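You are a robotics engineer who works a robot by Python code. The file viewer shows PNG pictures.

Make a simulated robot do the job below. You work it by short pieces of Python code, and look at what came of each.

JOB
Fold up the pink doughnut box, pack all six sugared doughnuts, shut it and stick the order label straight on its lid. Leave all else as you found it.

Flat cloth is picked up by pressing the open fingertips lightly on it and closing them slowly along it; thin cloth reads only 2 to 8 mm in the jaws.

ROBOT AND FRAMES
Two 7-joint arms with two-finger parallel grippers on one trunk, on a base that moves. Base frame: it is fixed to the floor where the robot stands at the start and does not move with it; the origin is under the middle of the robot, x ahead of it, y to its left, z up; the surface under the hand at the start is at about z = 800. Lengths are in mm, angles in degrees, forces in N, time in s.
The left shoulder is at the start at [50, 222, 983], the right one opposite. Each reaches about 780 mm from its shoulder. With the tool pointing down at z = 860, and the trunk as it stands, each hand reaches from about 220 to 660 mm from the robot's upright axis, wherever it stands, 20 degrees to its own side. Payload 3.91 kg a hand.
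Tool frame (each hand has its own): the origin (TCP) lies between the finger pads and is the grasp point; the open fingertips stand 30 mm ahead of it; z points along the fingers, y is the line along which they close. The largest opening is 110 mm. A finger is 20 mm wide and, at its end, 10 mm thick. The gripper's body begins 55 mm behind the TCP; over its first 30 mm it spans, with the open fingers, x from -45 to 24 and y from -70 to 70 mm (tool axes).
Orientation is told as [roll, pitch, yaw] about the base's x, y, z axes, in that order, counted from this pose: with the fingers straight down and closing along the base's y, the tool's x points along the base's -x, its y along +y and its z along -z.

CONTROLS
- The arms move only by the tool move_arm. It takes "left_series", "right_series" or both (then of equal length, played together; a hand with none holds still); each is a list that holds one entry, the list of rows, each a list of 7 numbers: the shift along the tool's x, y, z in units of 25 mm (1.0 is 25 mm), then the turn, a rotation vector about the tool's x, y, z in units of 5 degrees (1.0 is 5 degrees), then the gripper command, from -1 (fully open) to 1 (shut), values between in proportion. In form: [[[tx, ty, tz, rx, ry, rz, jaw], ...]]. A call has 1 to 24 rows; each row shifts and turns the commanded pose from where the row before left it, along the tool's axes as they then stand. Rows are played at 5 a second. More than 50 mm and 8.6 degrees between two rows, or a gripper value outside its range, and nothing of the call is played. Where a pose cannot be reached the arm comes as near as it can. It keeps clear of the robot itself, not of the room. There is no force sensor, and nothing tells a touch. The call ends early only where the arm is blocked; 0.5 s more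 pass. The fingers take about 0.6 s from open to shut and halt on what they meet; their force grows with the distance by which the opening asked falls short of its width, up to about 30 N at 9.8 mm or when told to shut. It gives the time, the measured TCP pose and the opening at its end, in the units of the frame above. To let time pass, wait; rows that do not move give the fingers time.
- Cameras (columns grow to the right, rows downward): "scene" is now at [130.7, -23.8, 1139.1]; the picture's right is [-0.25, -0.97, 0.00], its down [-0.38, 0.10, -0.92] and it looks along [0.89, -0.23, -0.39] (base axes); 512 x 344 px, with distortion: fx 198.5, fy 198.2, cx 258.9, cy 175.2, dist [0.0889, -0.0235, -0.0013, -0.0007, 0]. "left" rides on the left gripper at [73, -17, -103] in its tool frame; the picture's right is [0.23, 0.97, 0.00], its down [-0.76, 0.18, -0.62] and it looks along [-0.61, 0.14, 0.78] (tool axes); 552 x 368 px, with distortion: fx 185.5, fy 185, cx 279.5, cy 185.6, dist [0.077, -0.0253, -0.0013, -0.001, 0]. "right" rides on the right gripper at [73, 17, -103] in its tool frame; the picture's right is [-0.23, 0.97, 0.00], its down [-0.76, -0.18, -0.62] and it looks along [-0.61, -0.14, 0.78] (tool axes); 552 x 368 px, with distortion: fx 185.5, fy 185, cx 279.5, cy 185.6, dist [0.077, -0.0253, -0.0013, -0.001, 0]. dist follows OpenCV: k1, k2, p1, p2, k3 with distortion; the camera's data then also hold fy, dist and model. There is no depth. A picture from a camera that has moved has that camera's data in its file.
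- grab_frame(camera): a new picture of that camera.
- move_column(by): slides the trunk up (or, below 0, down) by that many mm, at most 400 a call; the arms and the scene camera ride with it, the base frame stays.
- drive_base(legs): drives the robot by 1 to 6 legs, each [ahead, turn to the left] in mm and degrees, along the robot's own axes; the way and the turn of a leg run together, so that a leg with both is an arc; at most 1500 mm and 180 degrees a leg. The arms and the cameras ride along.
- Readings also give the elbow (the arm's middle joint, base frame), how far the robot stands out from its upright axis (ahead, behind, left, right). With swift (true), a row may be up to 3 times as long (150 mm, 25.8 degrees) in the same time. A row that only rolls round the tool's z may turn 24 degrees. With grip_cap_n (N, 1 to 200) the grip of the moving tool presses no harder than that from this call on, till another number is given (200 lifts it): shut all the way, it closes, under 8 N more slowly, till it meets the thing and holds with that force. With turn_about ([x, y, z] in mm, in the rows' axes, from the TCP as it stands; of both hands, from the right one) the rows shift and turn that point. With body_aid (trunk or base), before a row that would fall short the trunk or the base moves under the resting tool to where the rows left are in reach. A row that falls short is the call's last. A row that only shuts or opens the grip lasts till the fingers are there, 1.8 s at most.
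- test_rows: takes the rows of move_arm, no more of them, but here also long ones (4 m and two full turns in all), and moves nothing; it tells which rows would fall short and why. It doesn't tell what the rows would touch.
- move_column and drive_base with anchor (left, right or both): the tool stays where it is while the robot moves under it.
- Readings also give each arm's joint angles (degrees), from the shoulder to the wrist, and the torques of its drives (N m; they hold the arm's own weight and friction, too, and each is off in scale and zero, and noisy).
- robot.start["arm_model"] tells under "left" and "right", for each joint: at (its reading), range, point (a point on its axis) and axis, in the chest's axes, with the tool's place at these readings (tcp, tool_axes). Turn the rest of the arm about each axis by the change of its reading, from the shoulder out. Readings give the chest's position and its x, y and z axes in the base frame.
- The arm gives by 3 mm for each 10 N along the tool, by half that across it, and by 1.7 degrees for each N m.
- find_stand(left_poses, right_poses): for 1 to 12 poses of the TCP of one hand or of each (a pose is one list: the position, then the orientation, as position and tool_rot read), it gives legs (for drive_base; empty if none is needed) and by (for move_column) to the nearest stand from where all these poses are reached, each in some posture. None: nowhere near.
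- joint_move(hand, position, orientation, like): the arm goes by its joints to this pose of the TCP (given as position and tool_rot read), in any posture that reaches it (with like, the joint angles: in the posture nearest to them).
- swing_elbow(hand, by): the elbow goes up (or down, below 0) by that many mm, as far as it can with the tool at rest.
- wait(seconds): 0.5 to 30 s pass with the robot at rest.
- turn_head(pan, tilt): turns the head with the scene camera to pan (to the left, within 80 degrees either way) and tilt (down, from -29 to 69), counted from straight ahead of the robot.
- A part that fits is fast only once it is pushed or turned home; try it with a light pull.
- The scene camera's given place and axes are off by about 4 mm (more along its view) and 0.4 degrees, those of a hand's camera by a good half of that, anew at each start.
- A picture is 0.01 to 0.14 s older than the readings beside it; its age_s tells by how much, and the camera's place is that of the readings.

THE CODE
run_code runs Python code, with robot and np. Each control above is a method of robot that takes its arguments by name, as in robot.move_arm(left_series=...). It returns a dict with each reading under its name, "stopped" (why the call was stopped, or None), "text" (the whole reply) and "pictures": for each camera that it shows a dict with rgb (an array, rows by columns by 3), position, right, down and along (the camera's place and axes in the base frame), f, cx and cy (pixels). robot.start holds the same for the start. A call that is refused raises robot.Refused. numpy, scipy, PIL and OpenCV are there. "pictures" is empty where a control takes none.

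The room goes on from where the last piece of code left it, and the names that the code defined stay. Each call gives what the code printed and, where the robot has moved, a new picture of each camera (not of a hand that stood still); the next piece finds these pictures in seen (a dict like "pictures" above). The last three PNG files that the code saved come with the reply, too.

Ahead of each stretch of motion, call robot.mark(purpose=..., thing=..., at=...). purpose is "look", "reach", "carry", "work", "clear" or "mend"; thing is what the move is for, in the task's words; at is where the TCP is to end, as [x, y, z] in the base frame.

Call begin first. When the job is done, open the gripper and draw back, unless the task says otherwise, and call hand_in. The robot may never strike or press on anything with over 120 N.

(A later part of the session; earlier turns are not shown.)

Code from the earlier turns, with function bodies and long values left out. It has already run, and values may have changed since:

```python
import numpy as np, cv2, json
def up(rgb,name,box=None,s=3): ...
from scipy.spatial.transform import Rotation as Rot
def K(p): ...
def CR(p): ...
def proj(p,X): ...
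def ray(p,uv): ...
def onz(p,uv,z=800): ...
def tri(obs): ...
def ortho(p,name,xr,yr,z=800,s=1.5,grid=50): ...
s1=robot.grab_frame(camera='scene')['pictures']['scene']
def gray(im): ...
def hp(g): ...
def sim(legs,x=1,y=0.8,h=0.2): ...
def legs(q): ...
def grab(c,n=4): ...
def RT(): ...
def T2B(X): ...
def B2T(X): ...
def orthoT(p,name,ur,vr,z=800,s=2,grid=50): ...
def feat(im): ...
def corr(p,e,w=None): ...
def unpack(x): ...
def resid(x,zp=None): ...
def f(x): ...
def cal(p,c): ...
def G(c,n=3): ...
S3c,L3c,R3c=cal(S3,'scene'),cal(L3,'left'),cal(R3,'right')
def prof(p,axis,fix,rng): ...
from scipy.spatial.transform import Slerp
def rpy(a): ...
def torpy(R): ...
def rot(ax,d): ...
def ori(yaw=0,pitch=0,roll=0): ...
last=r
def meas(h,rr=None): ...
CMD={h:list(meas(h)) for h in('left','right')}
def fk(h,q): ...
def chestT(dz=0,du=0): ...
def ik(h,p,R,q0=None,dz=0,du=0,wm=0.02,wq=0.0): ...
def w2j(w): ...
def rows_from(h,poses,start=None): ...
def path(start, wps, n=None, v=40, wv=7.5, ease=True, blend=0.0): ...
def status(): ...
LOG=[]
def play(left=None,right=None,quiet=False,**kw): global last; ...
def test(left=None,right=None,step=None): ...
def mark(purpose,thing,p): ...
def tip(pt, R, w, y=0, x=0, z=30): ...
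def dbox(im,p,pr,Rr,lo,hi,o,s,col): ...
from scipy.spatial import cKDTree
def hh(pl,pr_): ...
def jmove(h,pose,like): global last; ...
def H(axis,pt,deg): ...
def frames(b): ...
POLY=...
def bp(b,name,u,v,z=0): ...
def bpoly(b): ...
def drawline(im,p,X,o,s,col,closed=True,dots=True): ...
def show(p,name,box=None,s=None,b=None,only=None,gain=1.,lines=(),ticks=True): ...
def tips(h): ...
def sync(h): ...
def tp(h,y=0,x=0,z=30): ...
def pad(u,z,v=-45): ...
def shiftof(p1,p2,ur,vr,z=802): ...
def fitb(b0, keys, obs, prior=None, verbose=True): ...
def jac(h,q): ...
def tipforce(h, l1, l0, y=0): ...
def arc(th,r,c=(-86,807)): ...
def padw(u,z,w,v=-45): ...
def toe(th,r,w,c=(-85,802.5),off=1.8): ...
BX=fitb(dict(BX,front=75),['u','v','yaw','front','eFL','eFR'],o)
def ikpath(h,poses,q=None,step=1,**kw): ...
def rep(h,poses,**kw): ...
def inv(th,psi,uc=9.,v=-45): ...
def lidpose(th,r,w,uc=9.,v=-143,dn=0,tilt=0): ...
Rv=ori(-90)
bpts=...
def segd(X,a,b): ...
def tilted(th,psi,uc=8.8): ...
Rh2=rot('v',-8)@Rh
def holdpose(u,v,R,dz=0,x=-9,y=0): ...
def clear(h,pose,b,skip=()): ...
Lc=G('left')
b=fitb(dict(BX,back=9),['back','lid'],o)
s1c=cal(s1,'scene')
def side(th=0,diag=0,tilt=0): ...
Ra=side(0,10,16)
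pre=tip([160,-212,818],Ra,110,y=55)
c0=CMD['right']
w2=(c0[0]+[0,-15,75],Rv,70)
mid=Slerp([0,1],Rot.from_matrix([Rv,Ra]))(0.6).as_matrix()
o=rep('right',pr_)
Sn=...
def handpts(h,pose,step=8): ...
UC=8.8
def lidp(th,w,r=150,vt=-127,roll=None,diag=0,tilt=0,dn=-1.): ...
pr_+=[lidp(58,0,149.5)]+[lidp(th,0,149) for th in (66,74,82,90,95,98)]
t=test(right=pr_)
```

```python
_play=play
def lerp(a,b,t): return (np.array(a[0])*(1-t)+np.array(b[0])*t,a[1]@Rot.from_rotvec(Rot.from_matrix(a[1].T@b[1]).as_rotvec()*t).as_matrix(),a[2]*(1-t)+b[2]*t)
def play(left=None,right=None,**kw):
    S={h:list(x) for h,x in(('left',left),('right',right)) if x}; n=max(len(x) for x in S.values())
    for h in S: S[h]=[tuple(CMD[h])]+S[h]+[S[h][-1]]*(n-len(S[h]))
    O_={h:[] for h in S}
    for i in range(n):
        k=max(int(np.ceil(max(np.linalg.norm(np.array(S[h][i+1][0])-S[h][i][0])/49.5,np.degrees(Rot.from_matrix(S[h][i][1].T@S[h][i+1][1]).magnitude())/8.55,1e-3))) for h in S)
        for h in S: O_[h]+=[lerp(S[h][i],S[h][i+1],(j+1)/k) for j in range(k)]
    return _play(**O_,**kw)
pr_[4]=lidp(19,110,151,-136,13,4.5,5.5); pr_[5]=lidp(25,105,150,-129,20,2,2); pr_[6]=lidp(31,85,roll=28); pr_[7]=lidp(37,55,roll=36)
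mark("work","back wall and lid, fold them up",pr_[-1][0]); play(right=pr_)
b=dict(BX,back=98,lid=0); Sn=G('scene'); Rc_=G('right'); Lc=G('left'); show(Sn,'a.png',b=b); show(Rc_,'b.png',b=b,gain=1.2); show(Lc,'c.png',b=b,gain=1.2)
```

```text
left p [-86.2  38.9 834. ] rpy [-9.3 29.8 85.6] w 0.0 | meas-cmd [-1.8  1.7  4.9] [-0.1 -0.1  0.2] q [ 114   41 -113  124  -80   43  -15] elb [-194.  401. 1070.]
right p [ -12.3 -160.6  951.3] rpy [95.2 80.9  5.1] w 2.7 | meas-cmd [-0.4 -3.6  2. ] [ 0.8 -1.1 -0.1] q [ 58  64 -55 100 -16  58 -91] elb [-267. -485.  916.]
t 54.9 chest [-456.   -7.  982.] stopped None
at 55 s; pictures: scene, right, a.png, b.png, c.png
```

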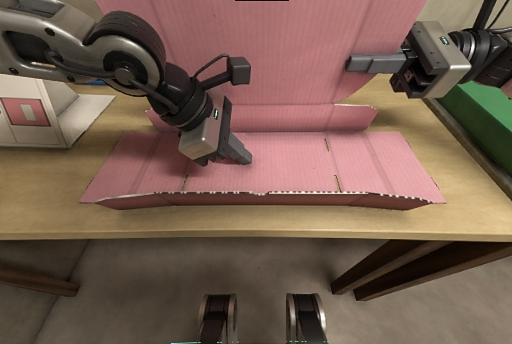

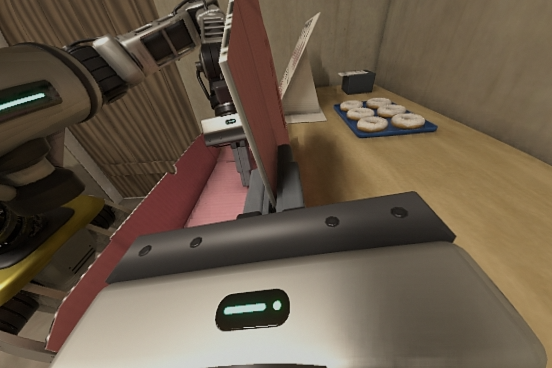

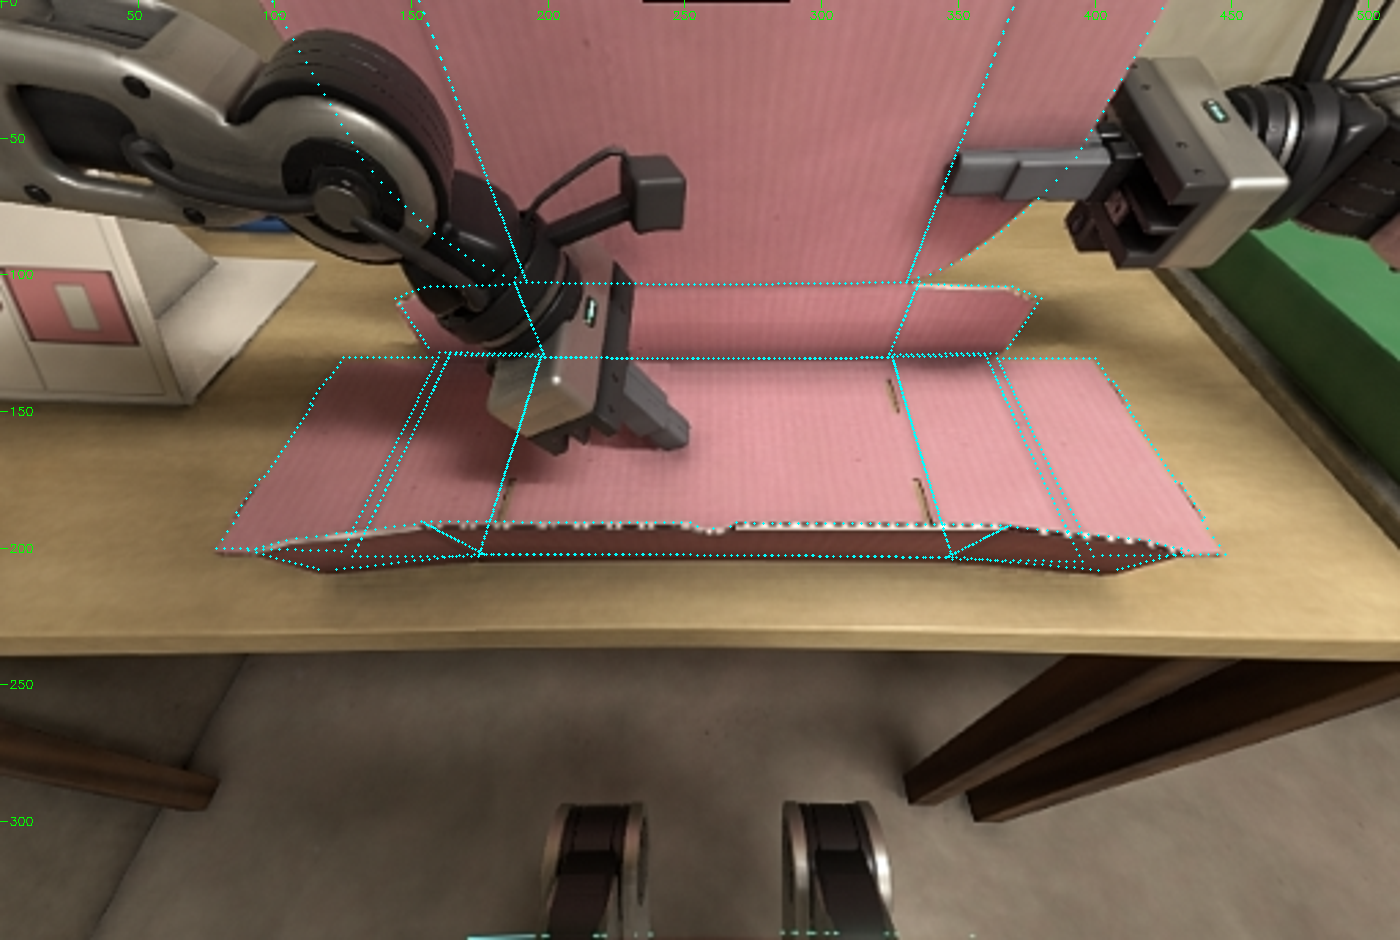

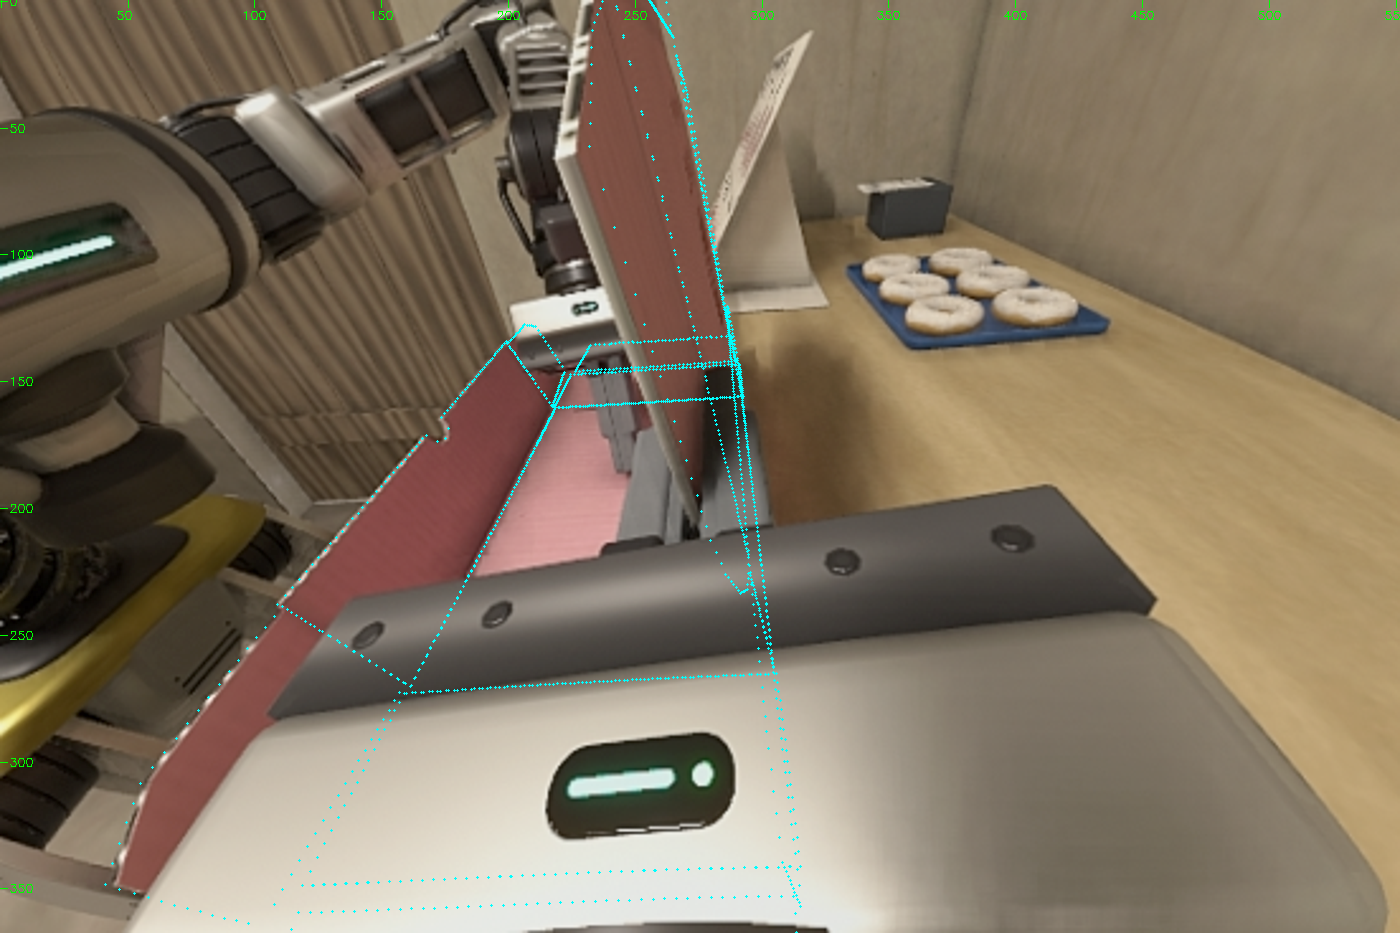

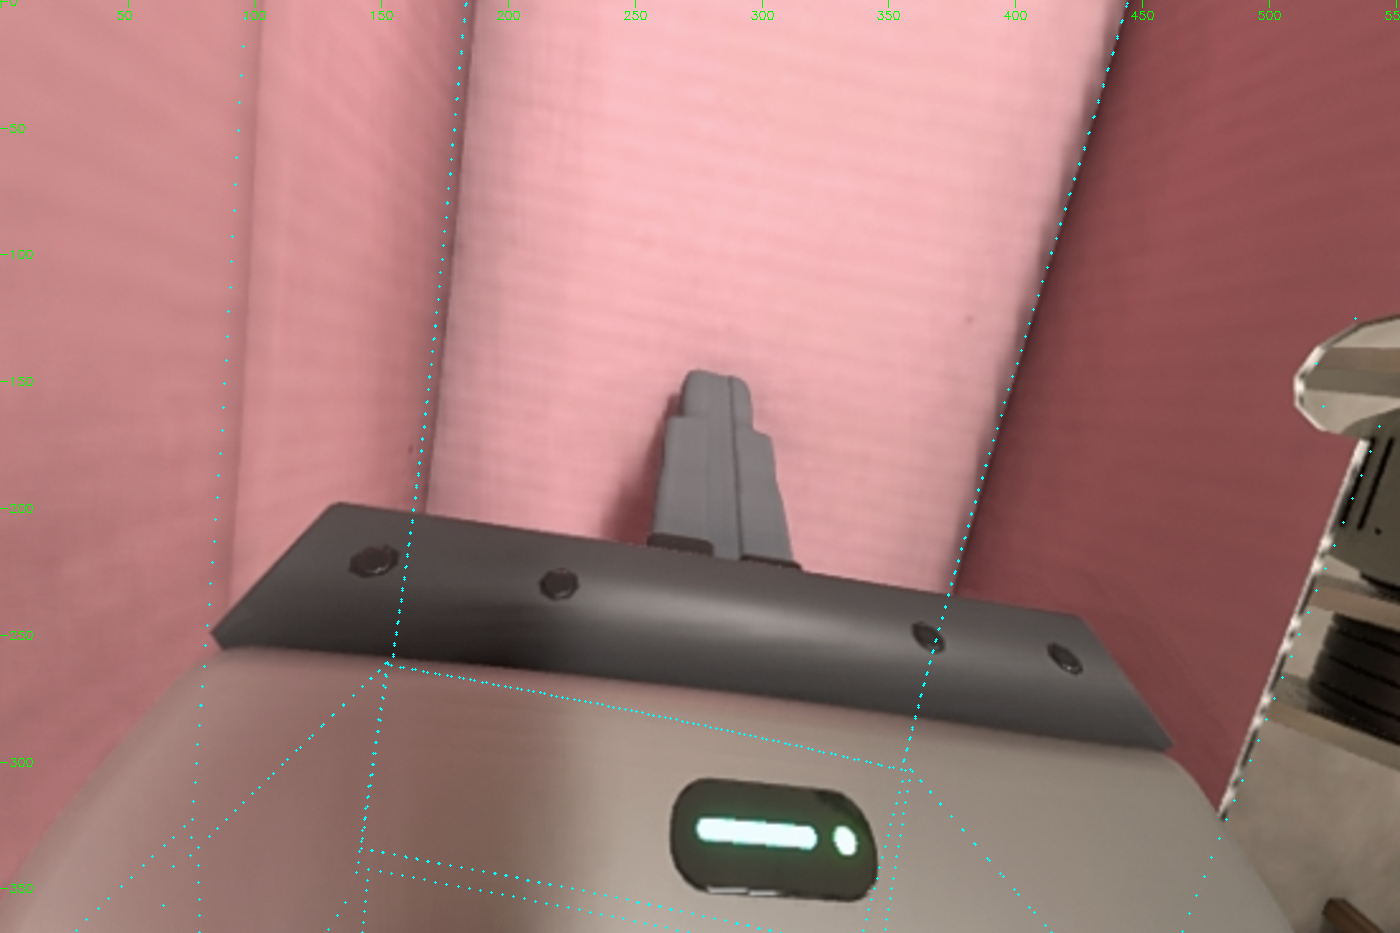

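```python
RL1=G('right',8)
def dls(h,poses,q=None):
    q=np.array(last[h+'_joint angles'] if q is None else q,float); c,Rc=chestT(); out=[]
    for p,R,w in poses:
        for it in range(6):
            a,b,pt=fk(h,q); e=np.r_[(Rc.T@(p-c)-a)/1000,Rot.from_matrix(Rc.T@R@b.T).as_rotvec()]
            J=jac(h,q); q=q+np.degrees(J.T@np.linalg.solve(J@J.T+1e-5*np.eye(6),e))*min(1,0.15/max(np.abs(e).max(),1e-6))
        out.append((q.copy(),fk(h,q)[2]@Rc.T+c))
    return out
Re=rot('v',-18)@rot('u',-26)@ori(15)
waitL=tip([-85,232,850],rot('v',-10)@rot('u',-26)@ori(25),0)
c0=CMD['left']
pl=path(c0,[(c0[0]+[0,12,30],Rh2,0),waitL],blend=.7)
ths=[98,98,98,99,101,104,108,113,119,126,133,139,143,143,143]
pr_=[lidp(t,0,149) for t in ths]
print(len(pl))
for i,t in enumerate(ths[:12]):
    p=pl[min(i,len(pl)-1)]; B_=bpts(dict(BX,back=t,lid=0)); T_=cKDTree(np.vstack(handpts('left',p)))
    print(t,{k:round(T_.query(B_[k])[0].min()) for k in('lid','flap','wL','eBL','eFL','front')})
for q,pt in dls('right',pr_[5:13]): print(q.round(),pt[3].round(),pt[5].round())
print({k:v for k,v in clear('right',pr_[-1],dict(BX,back=143,lid=0)).items() if v<45})
rep('left',pl);
```

```text
12
98 {'lid': 30, 'flap': 39, 'wL': 30, 'eBL': 52, 'eFL': 58, 'front': 48}
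98 {'lid': 27, 'flap': 37, 'wL': 27, 'eBL': 50, 'eFL': 58, 'front': 53}
98 {'lid': 24, 'flap': 43, 'wL': 24, 'eBL': 49, 'eFL': 57, 'front': 55}
99 {'lid': 22, 'flap': 50, 'wL': 20, 'eBL': 50, 'eFL': 56, 'front': 55}
101 {'lid': 23, 'flap': 58, 'wL': 14, 'eBL': 55, 'eFL': 54, 'front': 53}
104 {'lid': 26, 'flap': 61, 'wL': 6, 'eBL': 58, 'eFL': 56, 'front': 62}
108 {'lid': 29, 'flap': 63, 'wL': 2, 'eBL': 56, 'eFL': 60, 'front': 80}
113 {'lid': 34, 'flap': 67, 'wL': 1, 'eBL': 53, 'eFL': 65, 'front': 90}
119 {'lid': 46, 'flap': 70, 'wL': 2, 'eBL': 48, 'eFL': 74, 'front': 100}
126 {'lid': 64, 'flap': 75, 'wL': 5, 'eBL': 41, 'eFL': 89, 'front': 114}
133 {'lid': 82, 'flap': 86, 'wL': 27, 'eBL': 40, 'eFL': 96, 'front': 123}
139 {'lid': 92, 'flap': 95, 'wL': 44, 'eBL': 40, 'eFL': 97, 'front': 129}
[ 56.  65. -54. 103. -17.  57. -95.] [-276. -490.  914.] [ -27. -347.  946.]
[  54.   67.  -53.  106.  -17.   56. -100.] [-284. -494.  914.] [ -37. -347.  944.]
[  51.   68.  -52.  108.  -16.   55. -106.] [-294. -498.  914.] [ -49. -347.  939.]
[  48.   71.  -50.  112.  -15.   54. -114.] [-306. -503.  915.] [ -63. -347.  932.]
[  43.   73.  -48.  115.  -14.   52. -123.] [-319. -507.  917.] [ -79. -347.  922.]
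[  39.   75.  -47.  117.  -13.   52. -134.] [-330. -511.  919.] [ -93. -347.  911.]
[  35.   76.  -46.  119.  -12.   51. -143.] [-339. -513.  920.] [-104. -347.  900.]
[  32.   77.  -45.  120.  -12.   51. -149.] [-343. -514.  921.] [-110. -347.  892.]
{'eFR': 32, 'eBR': 37, 'oR': 27, 'tR': 27, 'iR': 27, 'wR': 15}
left max err 0.0 min margin 18 q0 [ 88.  45. -83. 124. -89.  64. -14.] q1 [  84.   79.  -70.  123.  -71.   78. -114.] elb [-338.  506.  981.]
at 55 s; pictures: none, as the robot has not moved
```

```python
pl=path(c0,[(c0[0]+[-10,14,32],Rh2,0),tip([-110,200,850],rot('v',-12)@rot('u',-28)@ori(48),0),waitL],blend=.7)
ths=[98]*6+[99,101,105,111,118,126,133,139,143,143,143]
pr_=[lidp(t,0,149) for t in ths]
mins=[]
for i,t in enumerate(ths):
    p=pl[min(i,len(pl)-1)]; B_=bpts(dict(BX,back=t,lid=0)); T_=cKDTree(np.vstack(handpts('left',p)))
    mins.append(min(round(T_.query(B_[k])[0].min()) for k in('lid','flap','wL','eBL','eFL','front')))
print(len(pl),mins); t=test(left=pl,right=pr_)
if min(mins)>14 and 'every row' in t['text']:
    mark("work","back wall, crease it past upright",pr_[-1][0]); play(left=pl,right=pr_)
    b=dict(BX,back=143,lid=0); Sn=G('scene',1); Rc_=G('right',1); Lc=G('left',1); show(Sn,'a.png',b=b); show(Rc_,'b.png',b=b,gain=1.2); show(Lc,'c.png',b=b,gain=1.2)
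    print(last['right_joint torques'],LOG[-2]['right_joint torques'])
```

```text
12 [34, 37, 38, 40, 42, 46, 51, 56, 49, 39, 31, 23, 31, 40, 39, 39, 39]
every row is in reach
left p [-92.2 246.3 875.8] rpy [-27.9   1.5  22.6] w 0.0 | meas-cmd [-2.5  1.2 -0.8] [-0.2 -0.   0.3] q [ 119   80 -109  123  -67   71 -116] elb [-345.  507. 1012.]
right p [-113.  -157.4  895.4] rpy [91.4 35.5  1.3] w 2.7 | meas-cmd [-2.8 -0.4  3.9] [ 1.1 -1.5  0.5] q [  32   78  -46  120  -10   51 -152] elb [-344. -514.  924.]
t 58.4 chest [-455.   -7.  982.] stopped None
[3.23, 8.31, 1.47, -0.08, -0.44, -0.38, 0.51] [7.33, 2.03, 3.44, 2.53, 0.37, 0.5, 0.18]
at 59 s; pictures: scene, right, left, a.png, b.png, c.png
```

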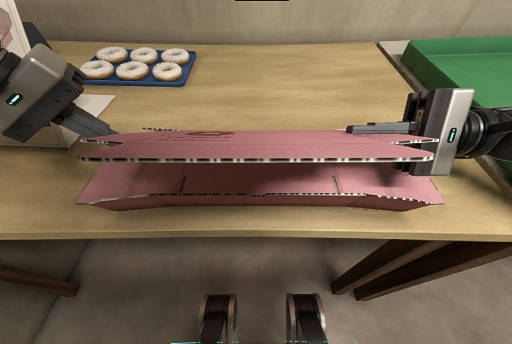

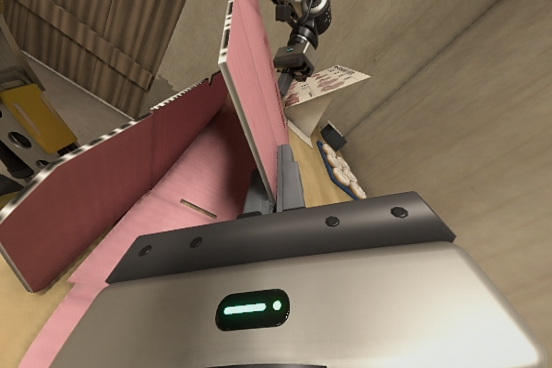

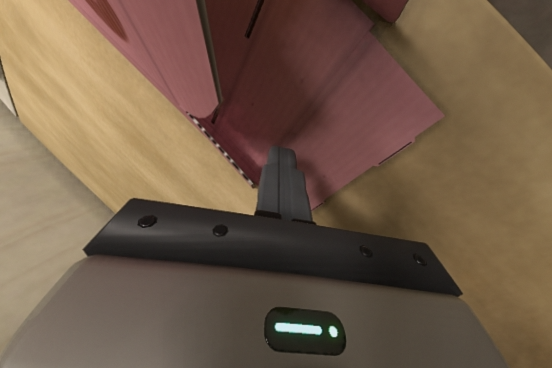

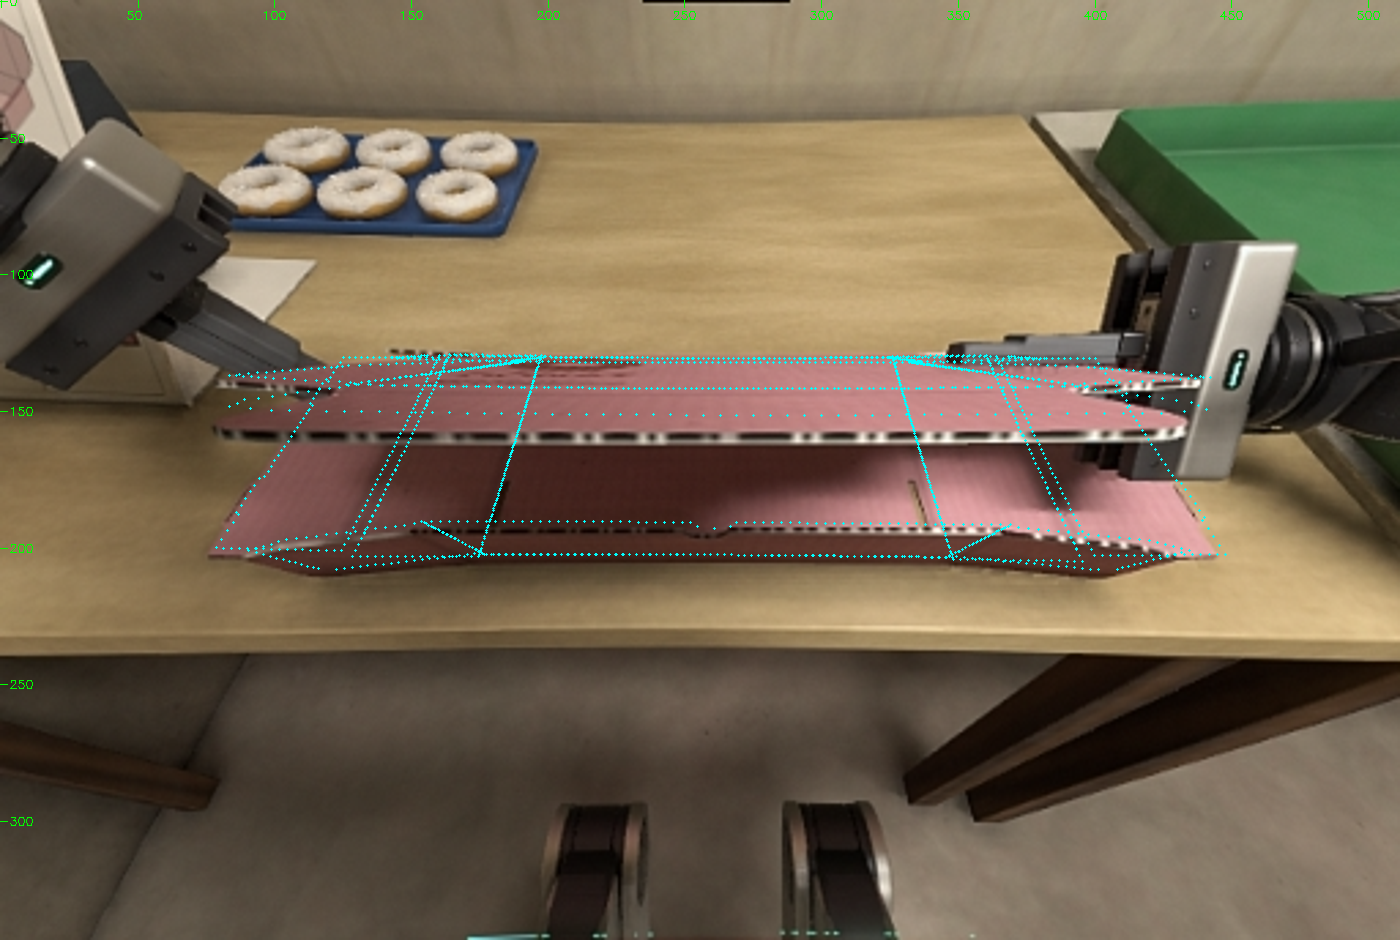

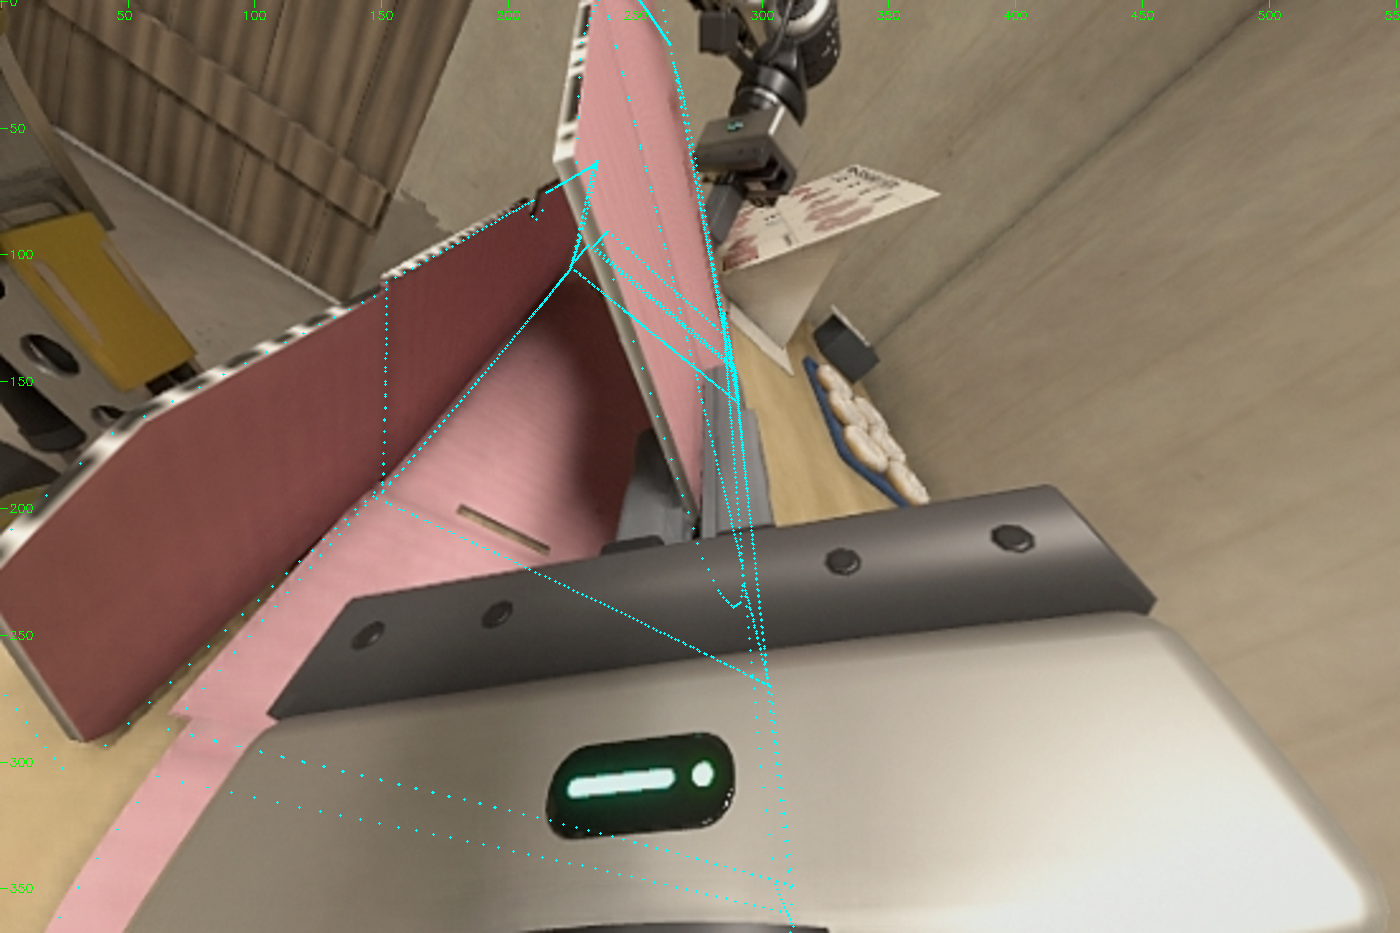

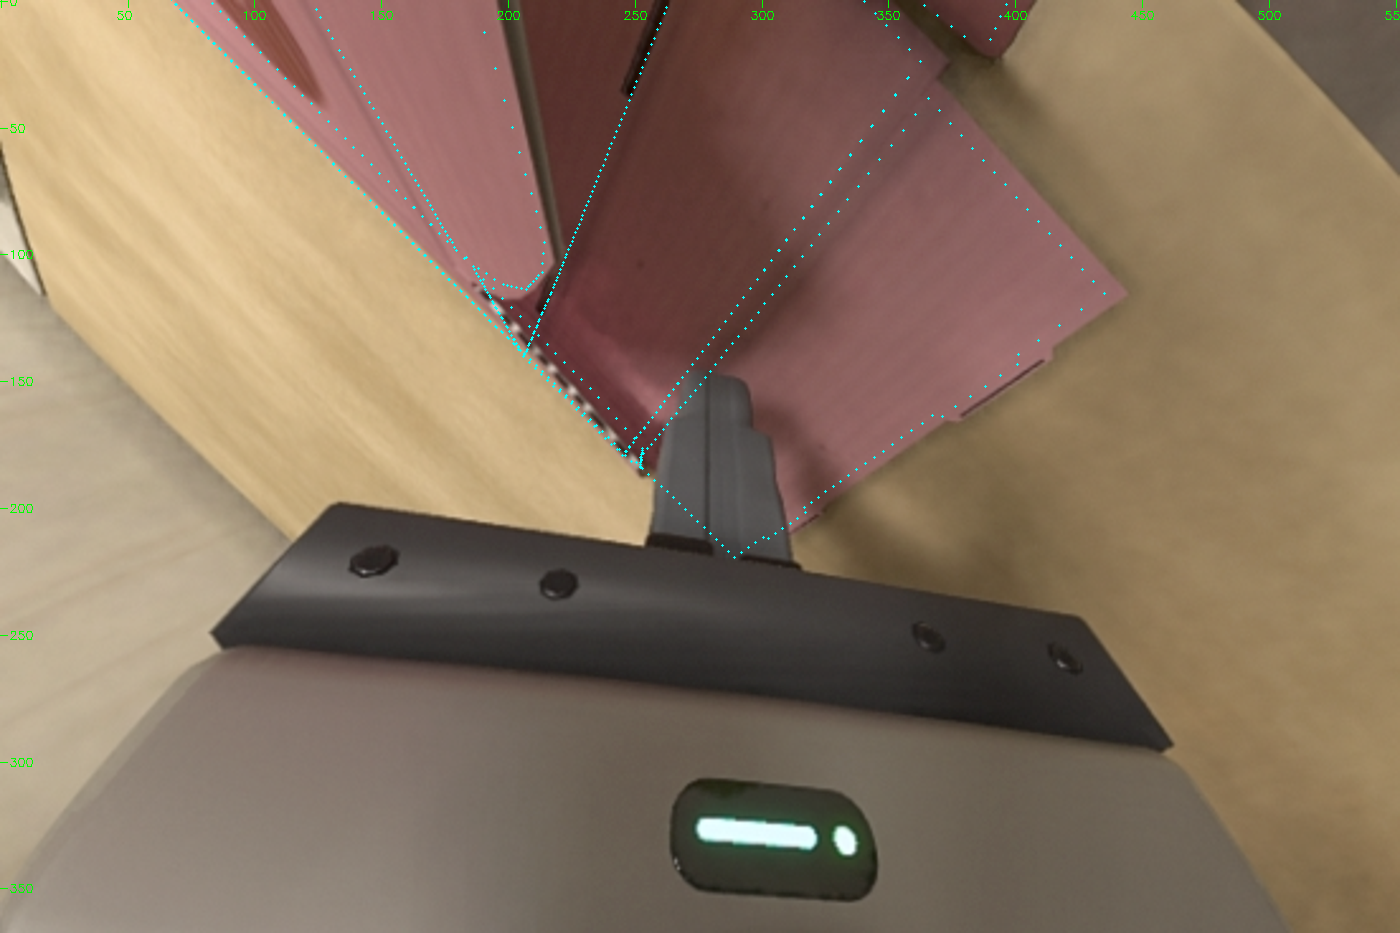

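```python
def touch(b,panel,loc,R,w=0,gap=0.,h='left',y=0,nf=4,sgn=-1):
    # pose whose fingers just touch the outer face of the panel, tip centre over the panel point loc
    F=frames(b)[panel]; n=F[:3,2]*sgn; p0=(F@np.array([loc[0],loc[1],0,1.]))[:3]
    pose=tip(p0,R,w,y=y); X=np.vstack(handpts(h,pose,4)[:nf]); Lc_=(X-F[:3,3])@F[:3,:3]
    poly=np.array(POLY[panel],np.float32); ins=np.array([cv2.pointPolygonTest(poly,(float(a),float(c)),False)>=0 for a,c in Lc_[:,:2]])
    d=(Lc_[ins,2]*sgn).min(); return (pose[0]+n*(1.0+gap-d),R,w)
def mind(h,pose,b,skip=(),parts=slice(0,None),lim=40):
    T_=cKDTree(np.vstack(handpts(h,pose)[parts])); out={k:round(T_.query(X)[0].min()) for k,X in bpts(b).items() if k not in skip}
    return {k:v for k,v in out.items() if v<lim}
CARD=np.array([[-50+t*0.335,370+s,800+t] for t in np.arange(0,290,8.) for s in np.arange(0,420,10.)])
def cardd(h,pose): return round(cKDTree(CARD).query(np.vstack(handpts(h,pose)))[0].min())
b=dict(BX,back=85,lid=0,u=-84,v=-2)
Re=rot('v',-14)@rot('u',-26)@ori(10)
pre=touch(dict(b,eBL=-4),'eBL',(91.3+40,137.7+68),Re,gap=7)
ths=[139,132,124,116,108,100,93,88,85]
pr_=[lidp(t,0,149) for t in ths]
c0=CMD['left']
pl=[c0]*5+path(c0,[tip([-10,240,882],Re,0),(pre[0]+[2,14,28],Re,0),pre],blend=.6,n=8)
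print([min(mind('left',p,dict(b,back=ths[min(i,8)]),lim=200).items(),key=lambda a:a[1]) for i,p in enumerate(pl)],[cardd('left',p) for p in pl[-4:]])
for ph in (0,20,45,70,90,120,146): 
    p=touch(dict(b,eBL=ph),'eBL',(91.3+40,137.7+66),Re); print(ph,(p[0]+Re[:,2]*30).round(),mind('left',p,dict(b,eBL=ph),skip=['eBL']))
t=test(left=pl,right=pr_)
```

```text
[('eBL', 38), ('wL', 28), ('wL', 23), ('wL', 33), ('iL', 43), ('iL', 47), ('eBL', 50), ('eBL', 37), ('eBL', 28), ('eBL', 16), ('wL', 12), ('wL', 2), ('wL', 1)] [23, 18, 19, 23]
0 [ 29. 202. 841.] {'oL': 34, 'tL': 35, 'iL': 36, 'wL': 4}
20 [  3. 203. 843.] {'oL': 34, 'tL': 34, 'iL': 35, 'wL': 7}
45 [-25. 193. 845.] {'oL': 37, 'tL': 38, 'wL': 34}
70 [-46. 171. 847.] {'oL': 39}
90 [-55. 147. 848.] {'oL': 39}
120 [-52. 113. 848.] {'base': 39}
146 [-37.  88. 847.] {'base': 38, 'back': 38, 'lid': 30, 'wL': 30}
every row is in reach
at 59 s; pictures: scene
```

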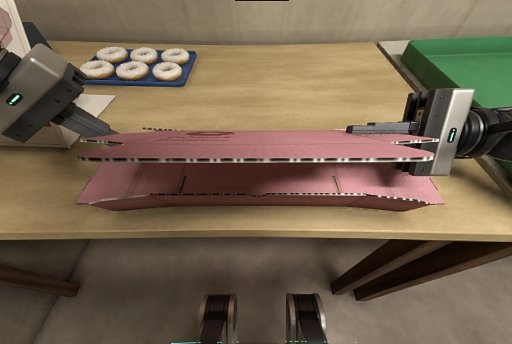

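```python
res=[]
for yaw in (-20,0,25,45,65):
  for tl in (14,24,32):
    for ln in (20,28,35):
        R_=rot('v',-tl)@rot('u',-ln)@ori(yaw); m=[]
        for ph,gap,rho in ((-4,6,74),(25,0,72),(146,0,64)):
            p=touch(dict(b,eBL=ph),'eBL',(91.3+42,137.7+rho),R_,gap=gap); T_=cKDTree(np.vstack(handpts('left',p))); B_=bpts(b,only=['wL','lid','back'])
            m.append(round(min(T_.query(X)[0].min() for X in B_.values())))
            if ph<0: m.append(cardd('left',p))
        res.append((min(m),yaw,tl,ln,m))
for a in sorted(res)[::-1][:8]: print(a)
```

```text
(22, 65, 32, 28, [22, 30, 41, 31])
(21, 65, 24, 28, [23, 21, 30, 25])
(16, 65, 24, 20, [16, 48, 22, 27])
(16, -20, 32, 28, [16, 32, 49, 31])
(14, 25, 32, 28, [14, 32, 38, 36])
(13, 45, 32, 35, [21, 13, 50, 33])
(13, 25, 32, 35, [27, 13, 46, 36])
(13, 0, 32, 35, [21, 13, 57, 32])
at 59 s; pictures: none, as the robot has not moved
```

```python
Re=rot('v',-28)@rot('u',-27)@ori(65)
pre=touch(dict(b,eBL=-3),'eBL',(91.3+42,137.7+74),Re,gap=7)
c0=CMD['left']
pl=[c0]*5+path(c0,[tip([0,236,886],Re,0),(pre[0]+[0,12,24],Re,0),pre],blend=.5,n=9)
print([min(mind('left',p,dict(b,back=ths[min(i,8)]),lim=200).items(),key=lambda a:a[1]) for i,p in enumerate(pl)],[cardd('left',p) for p in pl[-6:]])
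for q,pt in dls('left',pl[5::3]+[pre]): print(q.round(),pt[3].round(),round(segd(CARD,pt[3],pt[5])))
t=test(left=pl,right=pr_)
if 'every row' in t['text']:
    mark("reach","left rear ear",pre[0]); play(left=pl,right=pr_)
    Sn=G('scene'); Lc=G('left'); show(Sn,'a.png',b=b); show(Lc,'c.png',b=b,gain=1.2)
```

```text
[('eBL', 38), ('wL', 28), ('wL', 23), ('wL', 33), ('iL', 43), ('iL', 45), ('iL', 50), ('eBL', 46), ('eBL', 37), ('eBL', 32), ('eBL', 26), ('eBL', 14), ('eBL', 16), ('eBL', 9)] [60, 56, 51, 38, 28, 29]
[ 120.   79. -109.  122.  -67.   70. -115.] [-344.  506. 1013.] 147
[ 120.   77. -109.  118.  -69.   63.  -98.] [-336.  503. 1019.] 134
[ 117.   68. -110.  108.  -72.   54.  -86.] [-293.  486. 1034.] 94
[ 113.   64. -112.  106.  -75.   48.  -85.] [-272.  476. 1032.] 84
every row is in reach
left p [ 38.6 221.8 864. ] rpy [-37.1   9.7  55.1] w 0.0 | meas-cmd [-2.8  0.6 -0.2] [-0.2  0.1  0.1] q [ 111   64 -111  107  -76   48  -84] elb [-272.  476. 1032.]
right p [  21.2 -158.3  952.1] rpy [-97.5  85.4 172.5] w 2.7 | meas-cmd [-0.6 -1.3  1.9] [ 0.6 -0.4 -0. ] q [ 64  58 -60  91 -17  61 -77] elb [-240. -468.  920.]
t 61.8 chest [-456.   -7.  984.] stopped None
at 62 s; pictures: scene, right, left, a.png, c.png
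```

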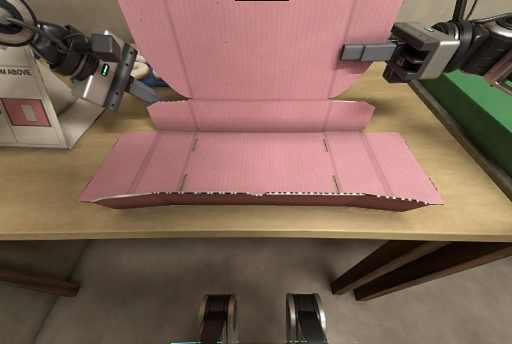

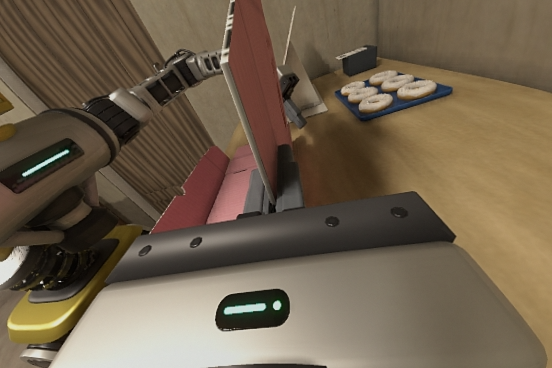

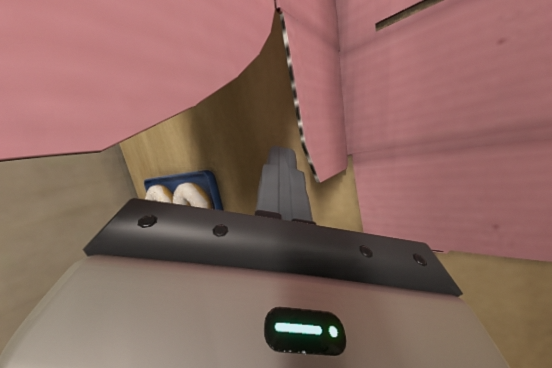

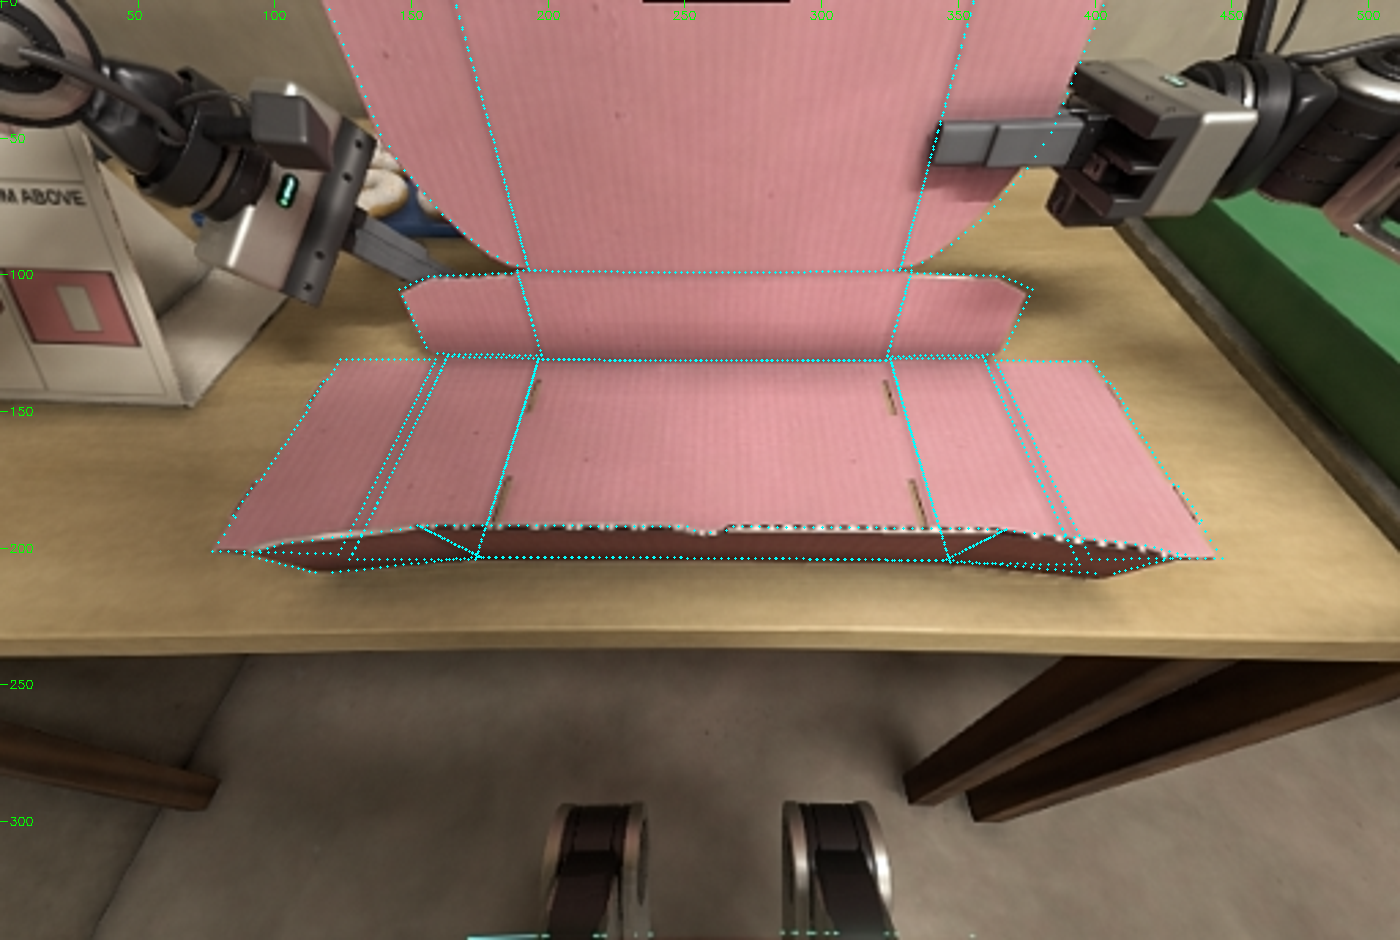

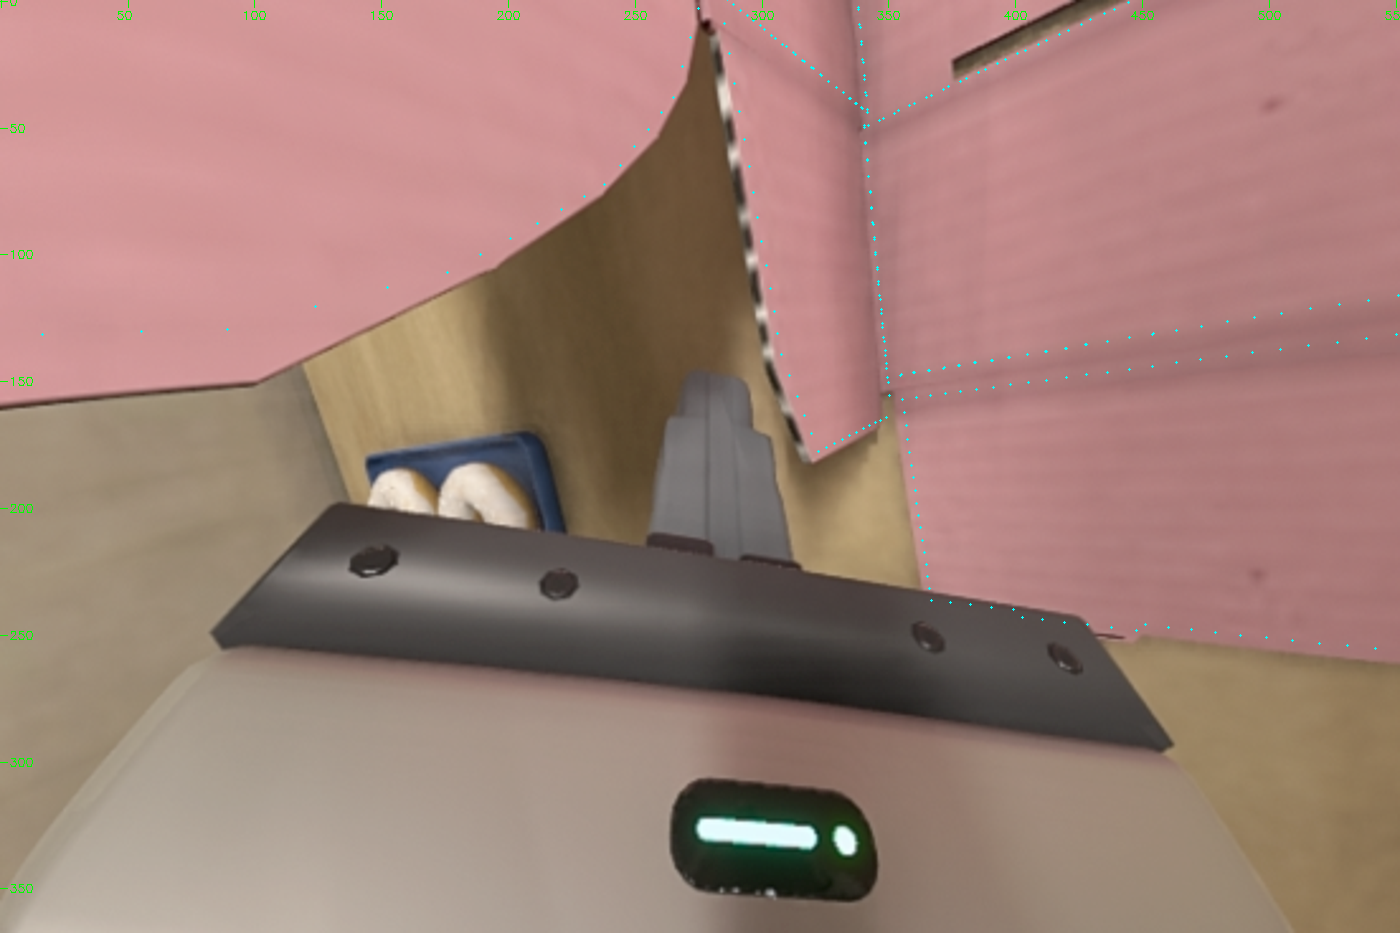

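```python
CMD['left'][0]=CMD['left'][0]+[-1.8,0.7,0]
BX.update(u=-84,v=-2,back=85,lid=0)
def earpath(panel,phs,b,Rf,h,hh_=42,rho=None,gap=0):
    s=1 if panel[-1]=='L' else -1; t=1 if panel[1]=='B' else -1
    return [touch(dict(b,**{panel:ph}),panel,(t*(91.3+hh_),s*(137.7+(rho(ph) if rho else np.interp(ph,[0,90],[73,64])))),Rf(ph) if callable(Rf) else Rf,h=h,gap=gap) for ph in phs]
pl=earpath('eBL',(2,16,34,54,74,94,114,132,146,152,152),BX,Re,'left')
mark("work","left rear ear, fold it in",pl[-1][0]); play(left=pl)
b=dict(BX,eBL=150); Sn=G('scene',1); Lc=G('left',1); show(Sn,'a.png',(60,0,460,230),b=b); show(Lc,'c.png',b=b,gain=1.2); print(last['left_joint torques'])
```

```text
left p [-39.9  97.5 873.7] rpy [-37.1   9.7  55.1] w 0.0 | meas-cmd [0.3 0.  2.4] [-0.2  0.1  0.1] q [ 116   53 -110  128  -96   47  -43] elb [-233.  444. 1062.]
right p [  21.3 -158.8  953.2] rpy [-95.8  85.1 174.2] w 2.7 | meas-cmd [-0.5 -1.8  3. ] [ 0.5 -0.1 -0. ] q [ 64  58 -60  91 -17  62 -77] elb [-239. -471.  919.]
t 64.3 chest [-455.   -7.  982.] stopped None
[8.26, -0.49, 5.64, -0.98, -0.41, -0.58, -0.01]
at 64 s; pictures: scene, left, a.png, c.png
```

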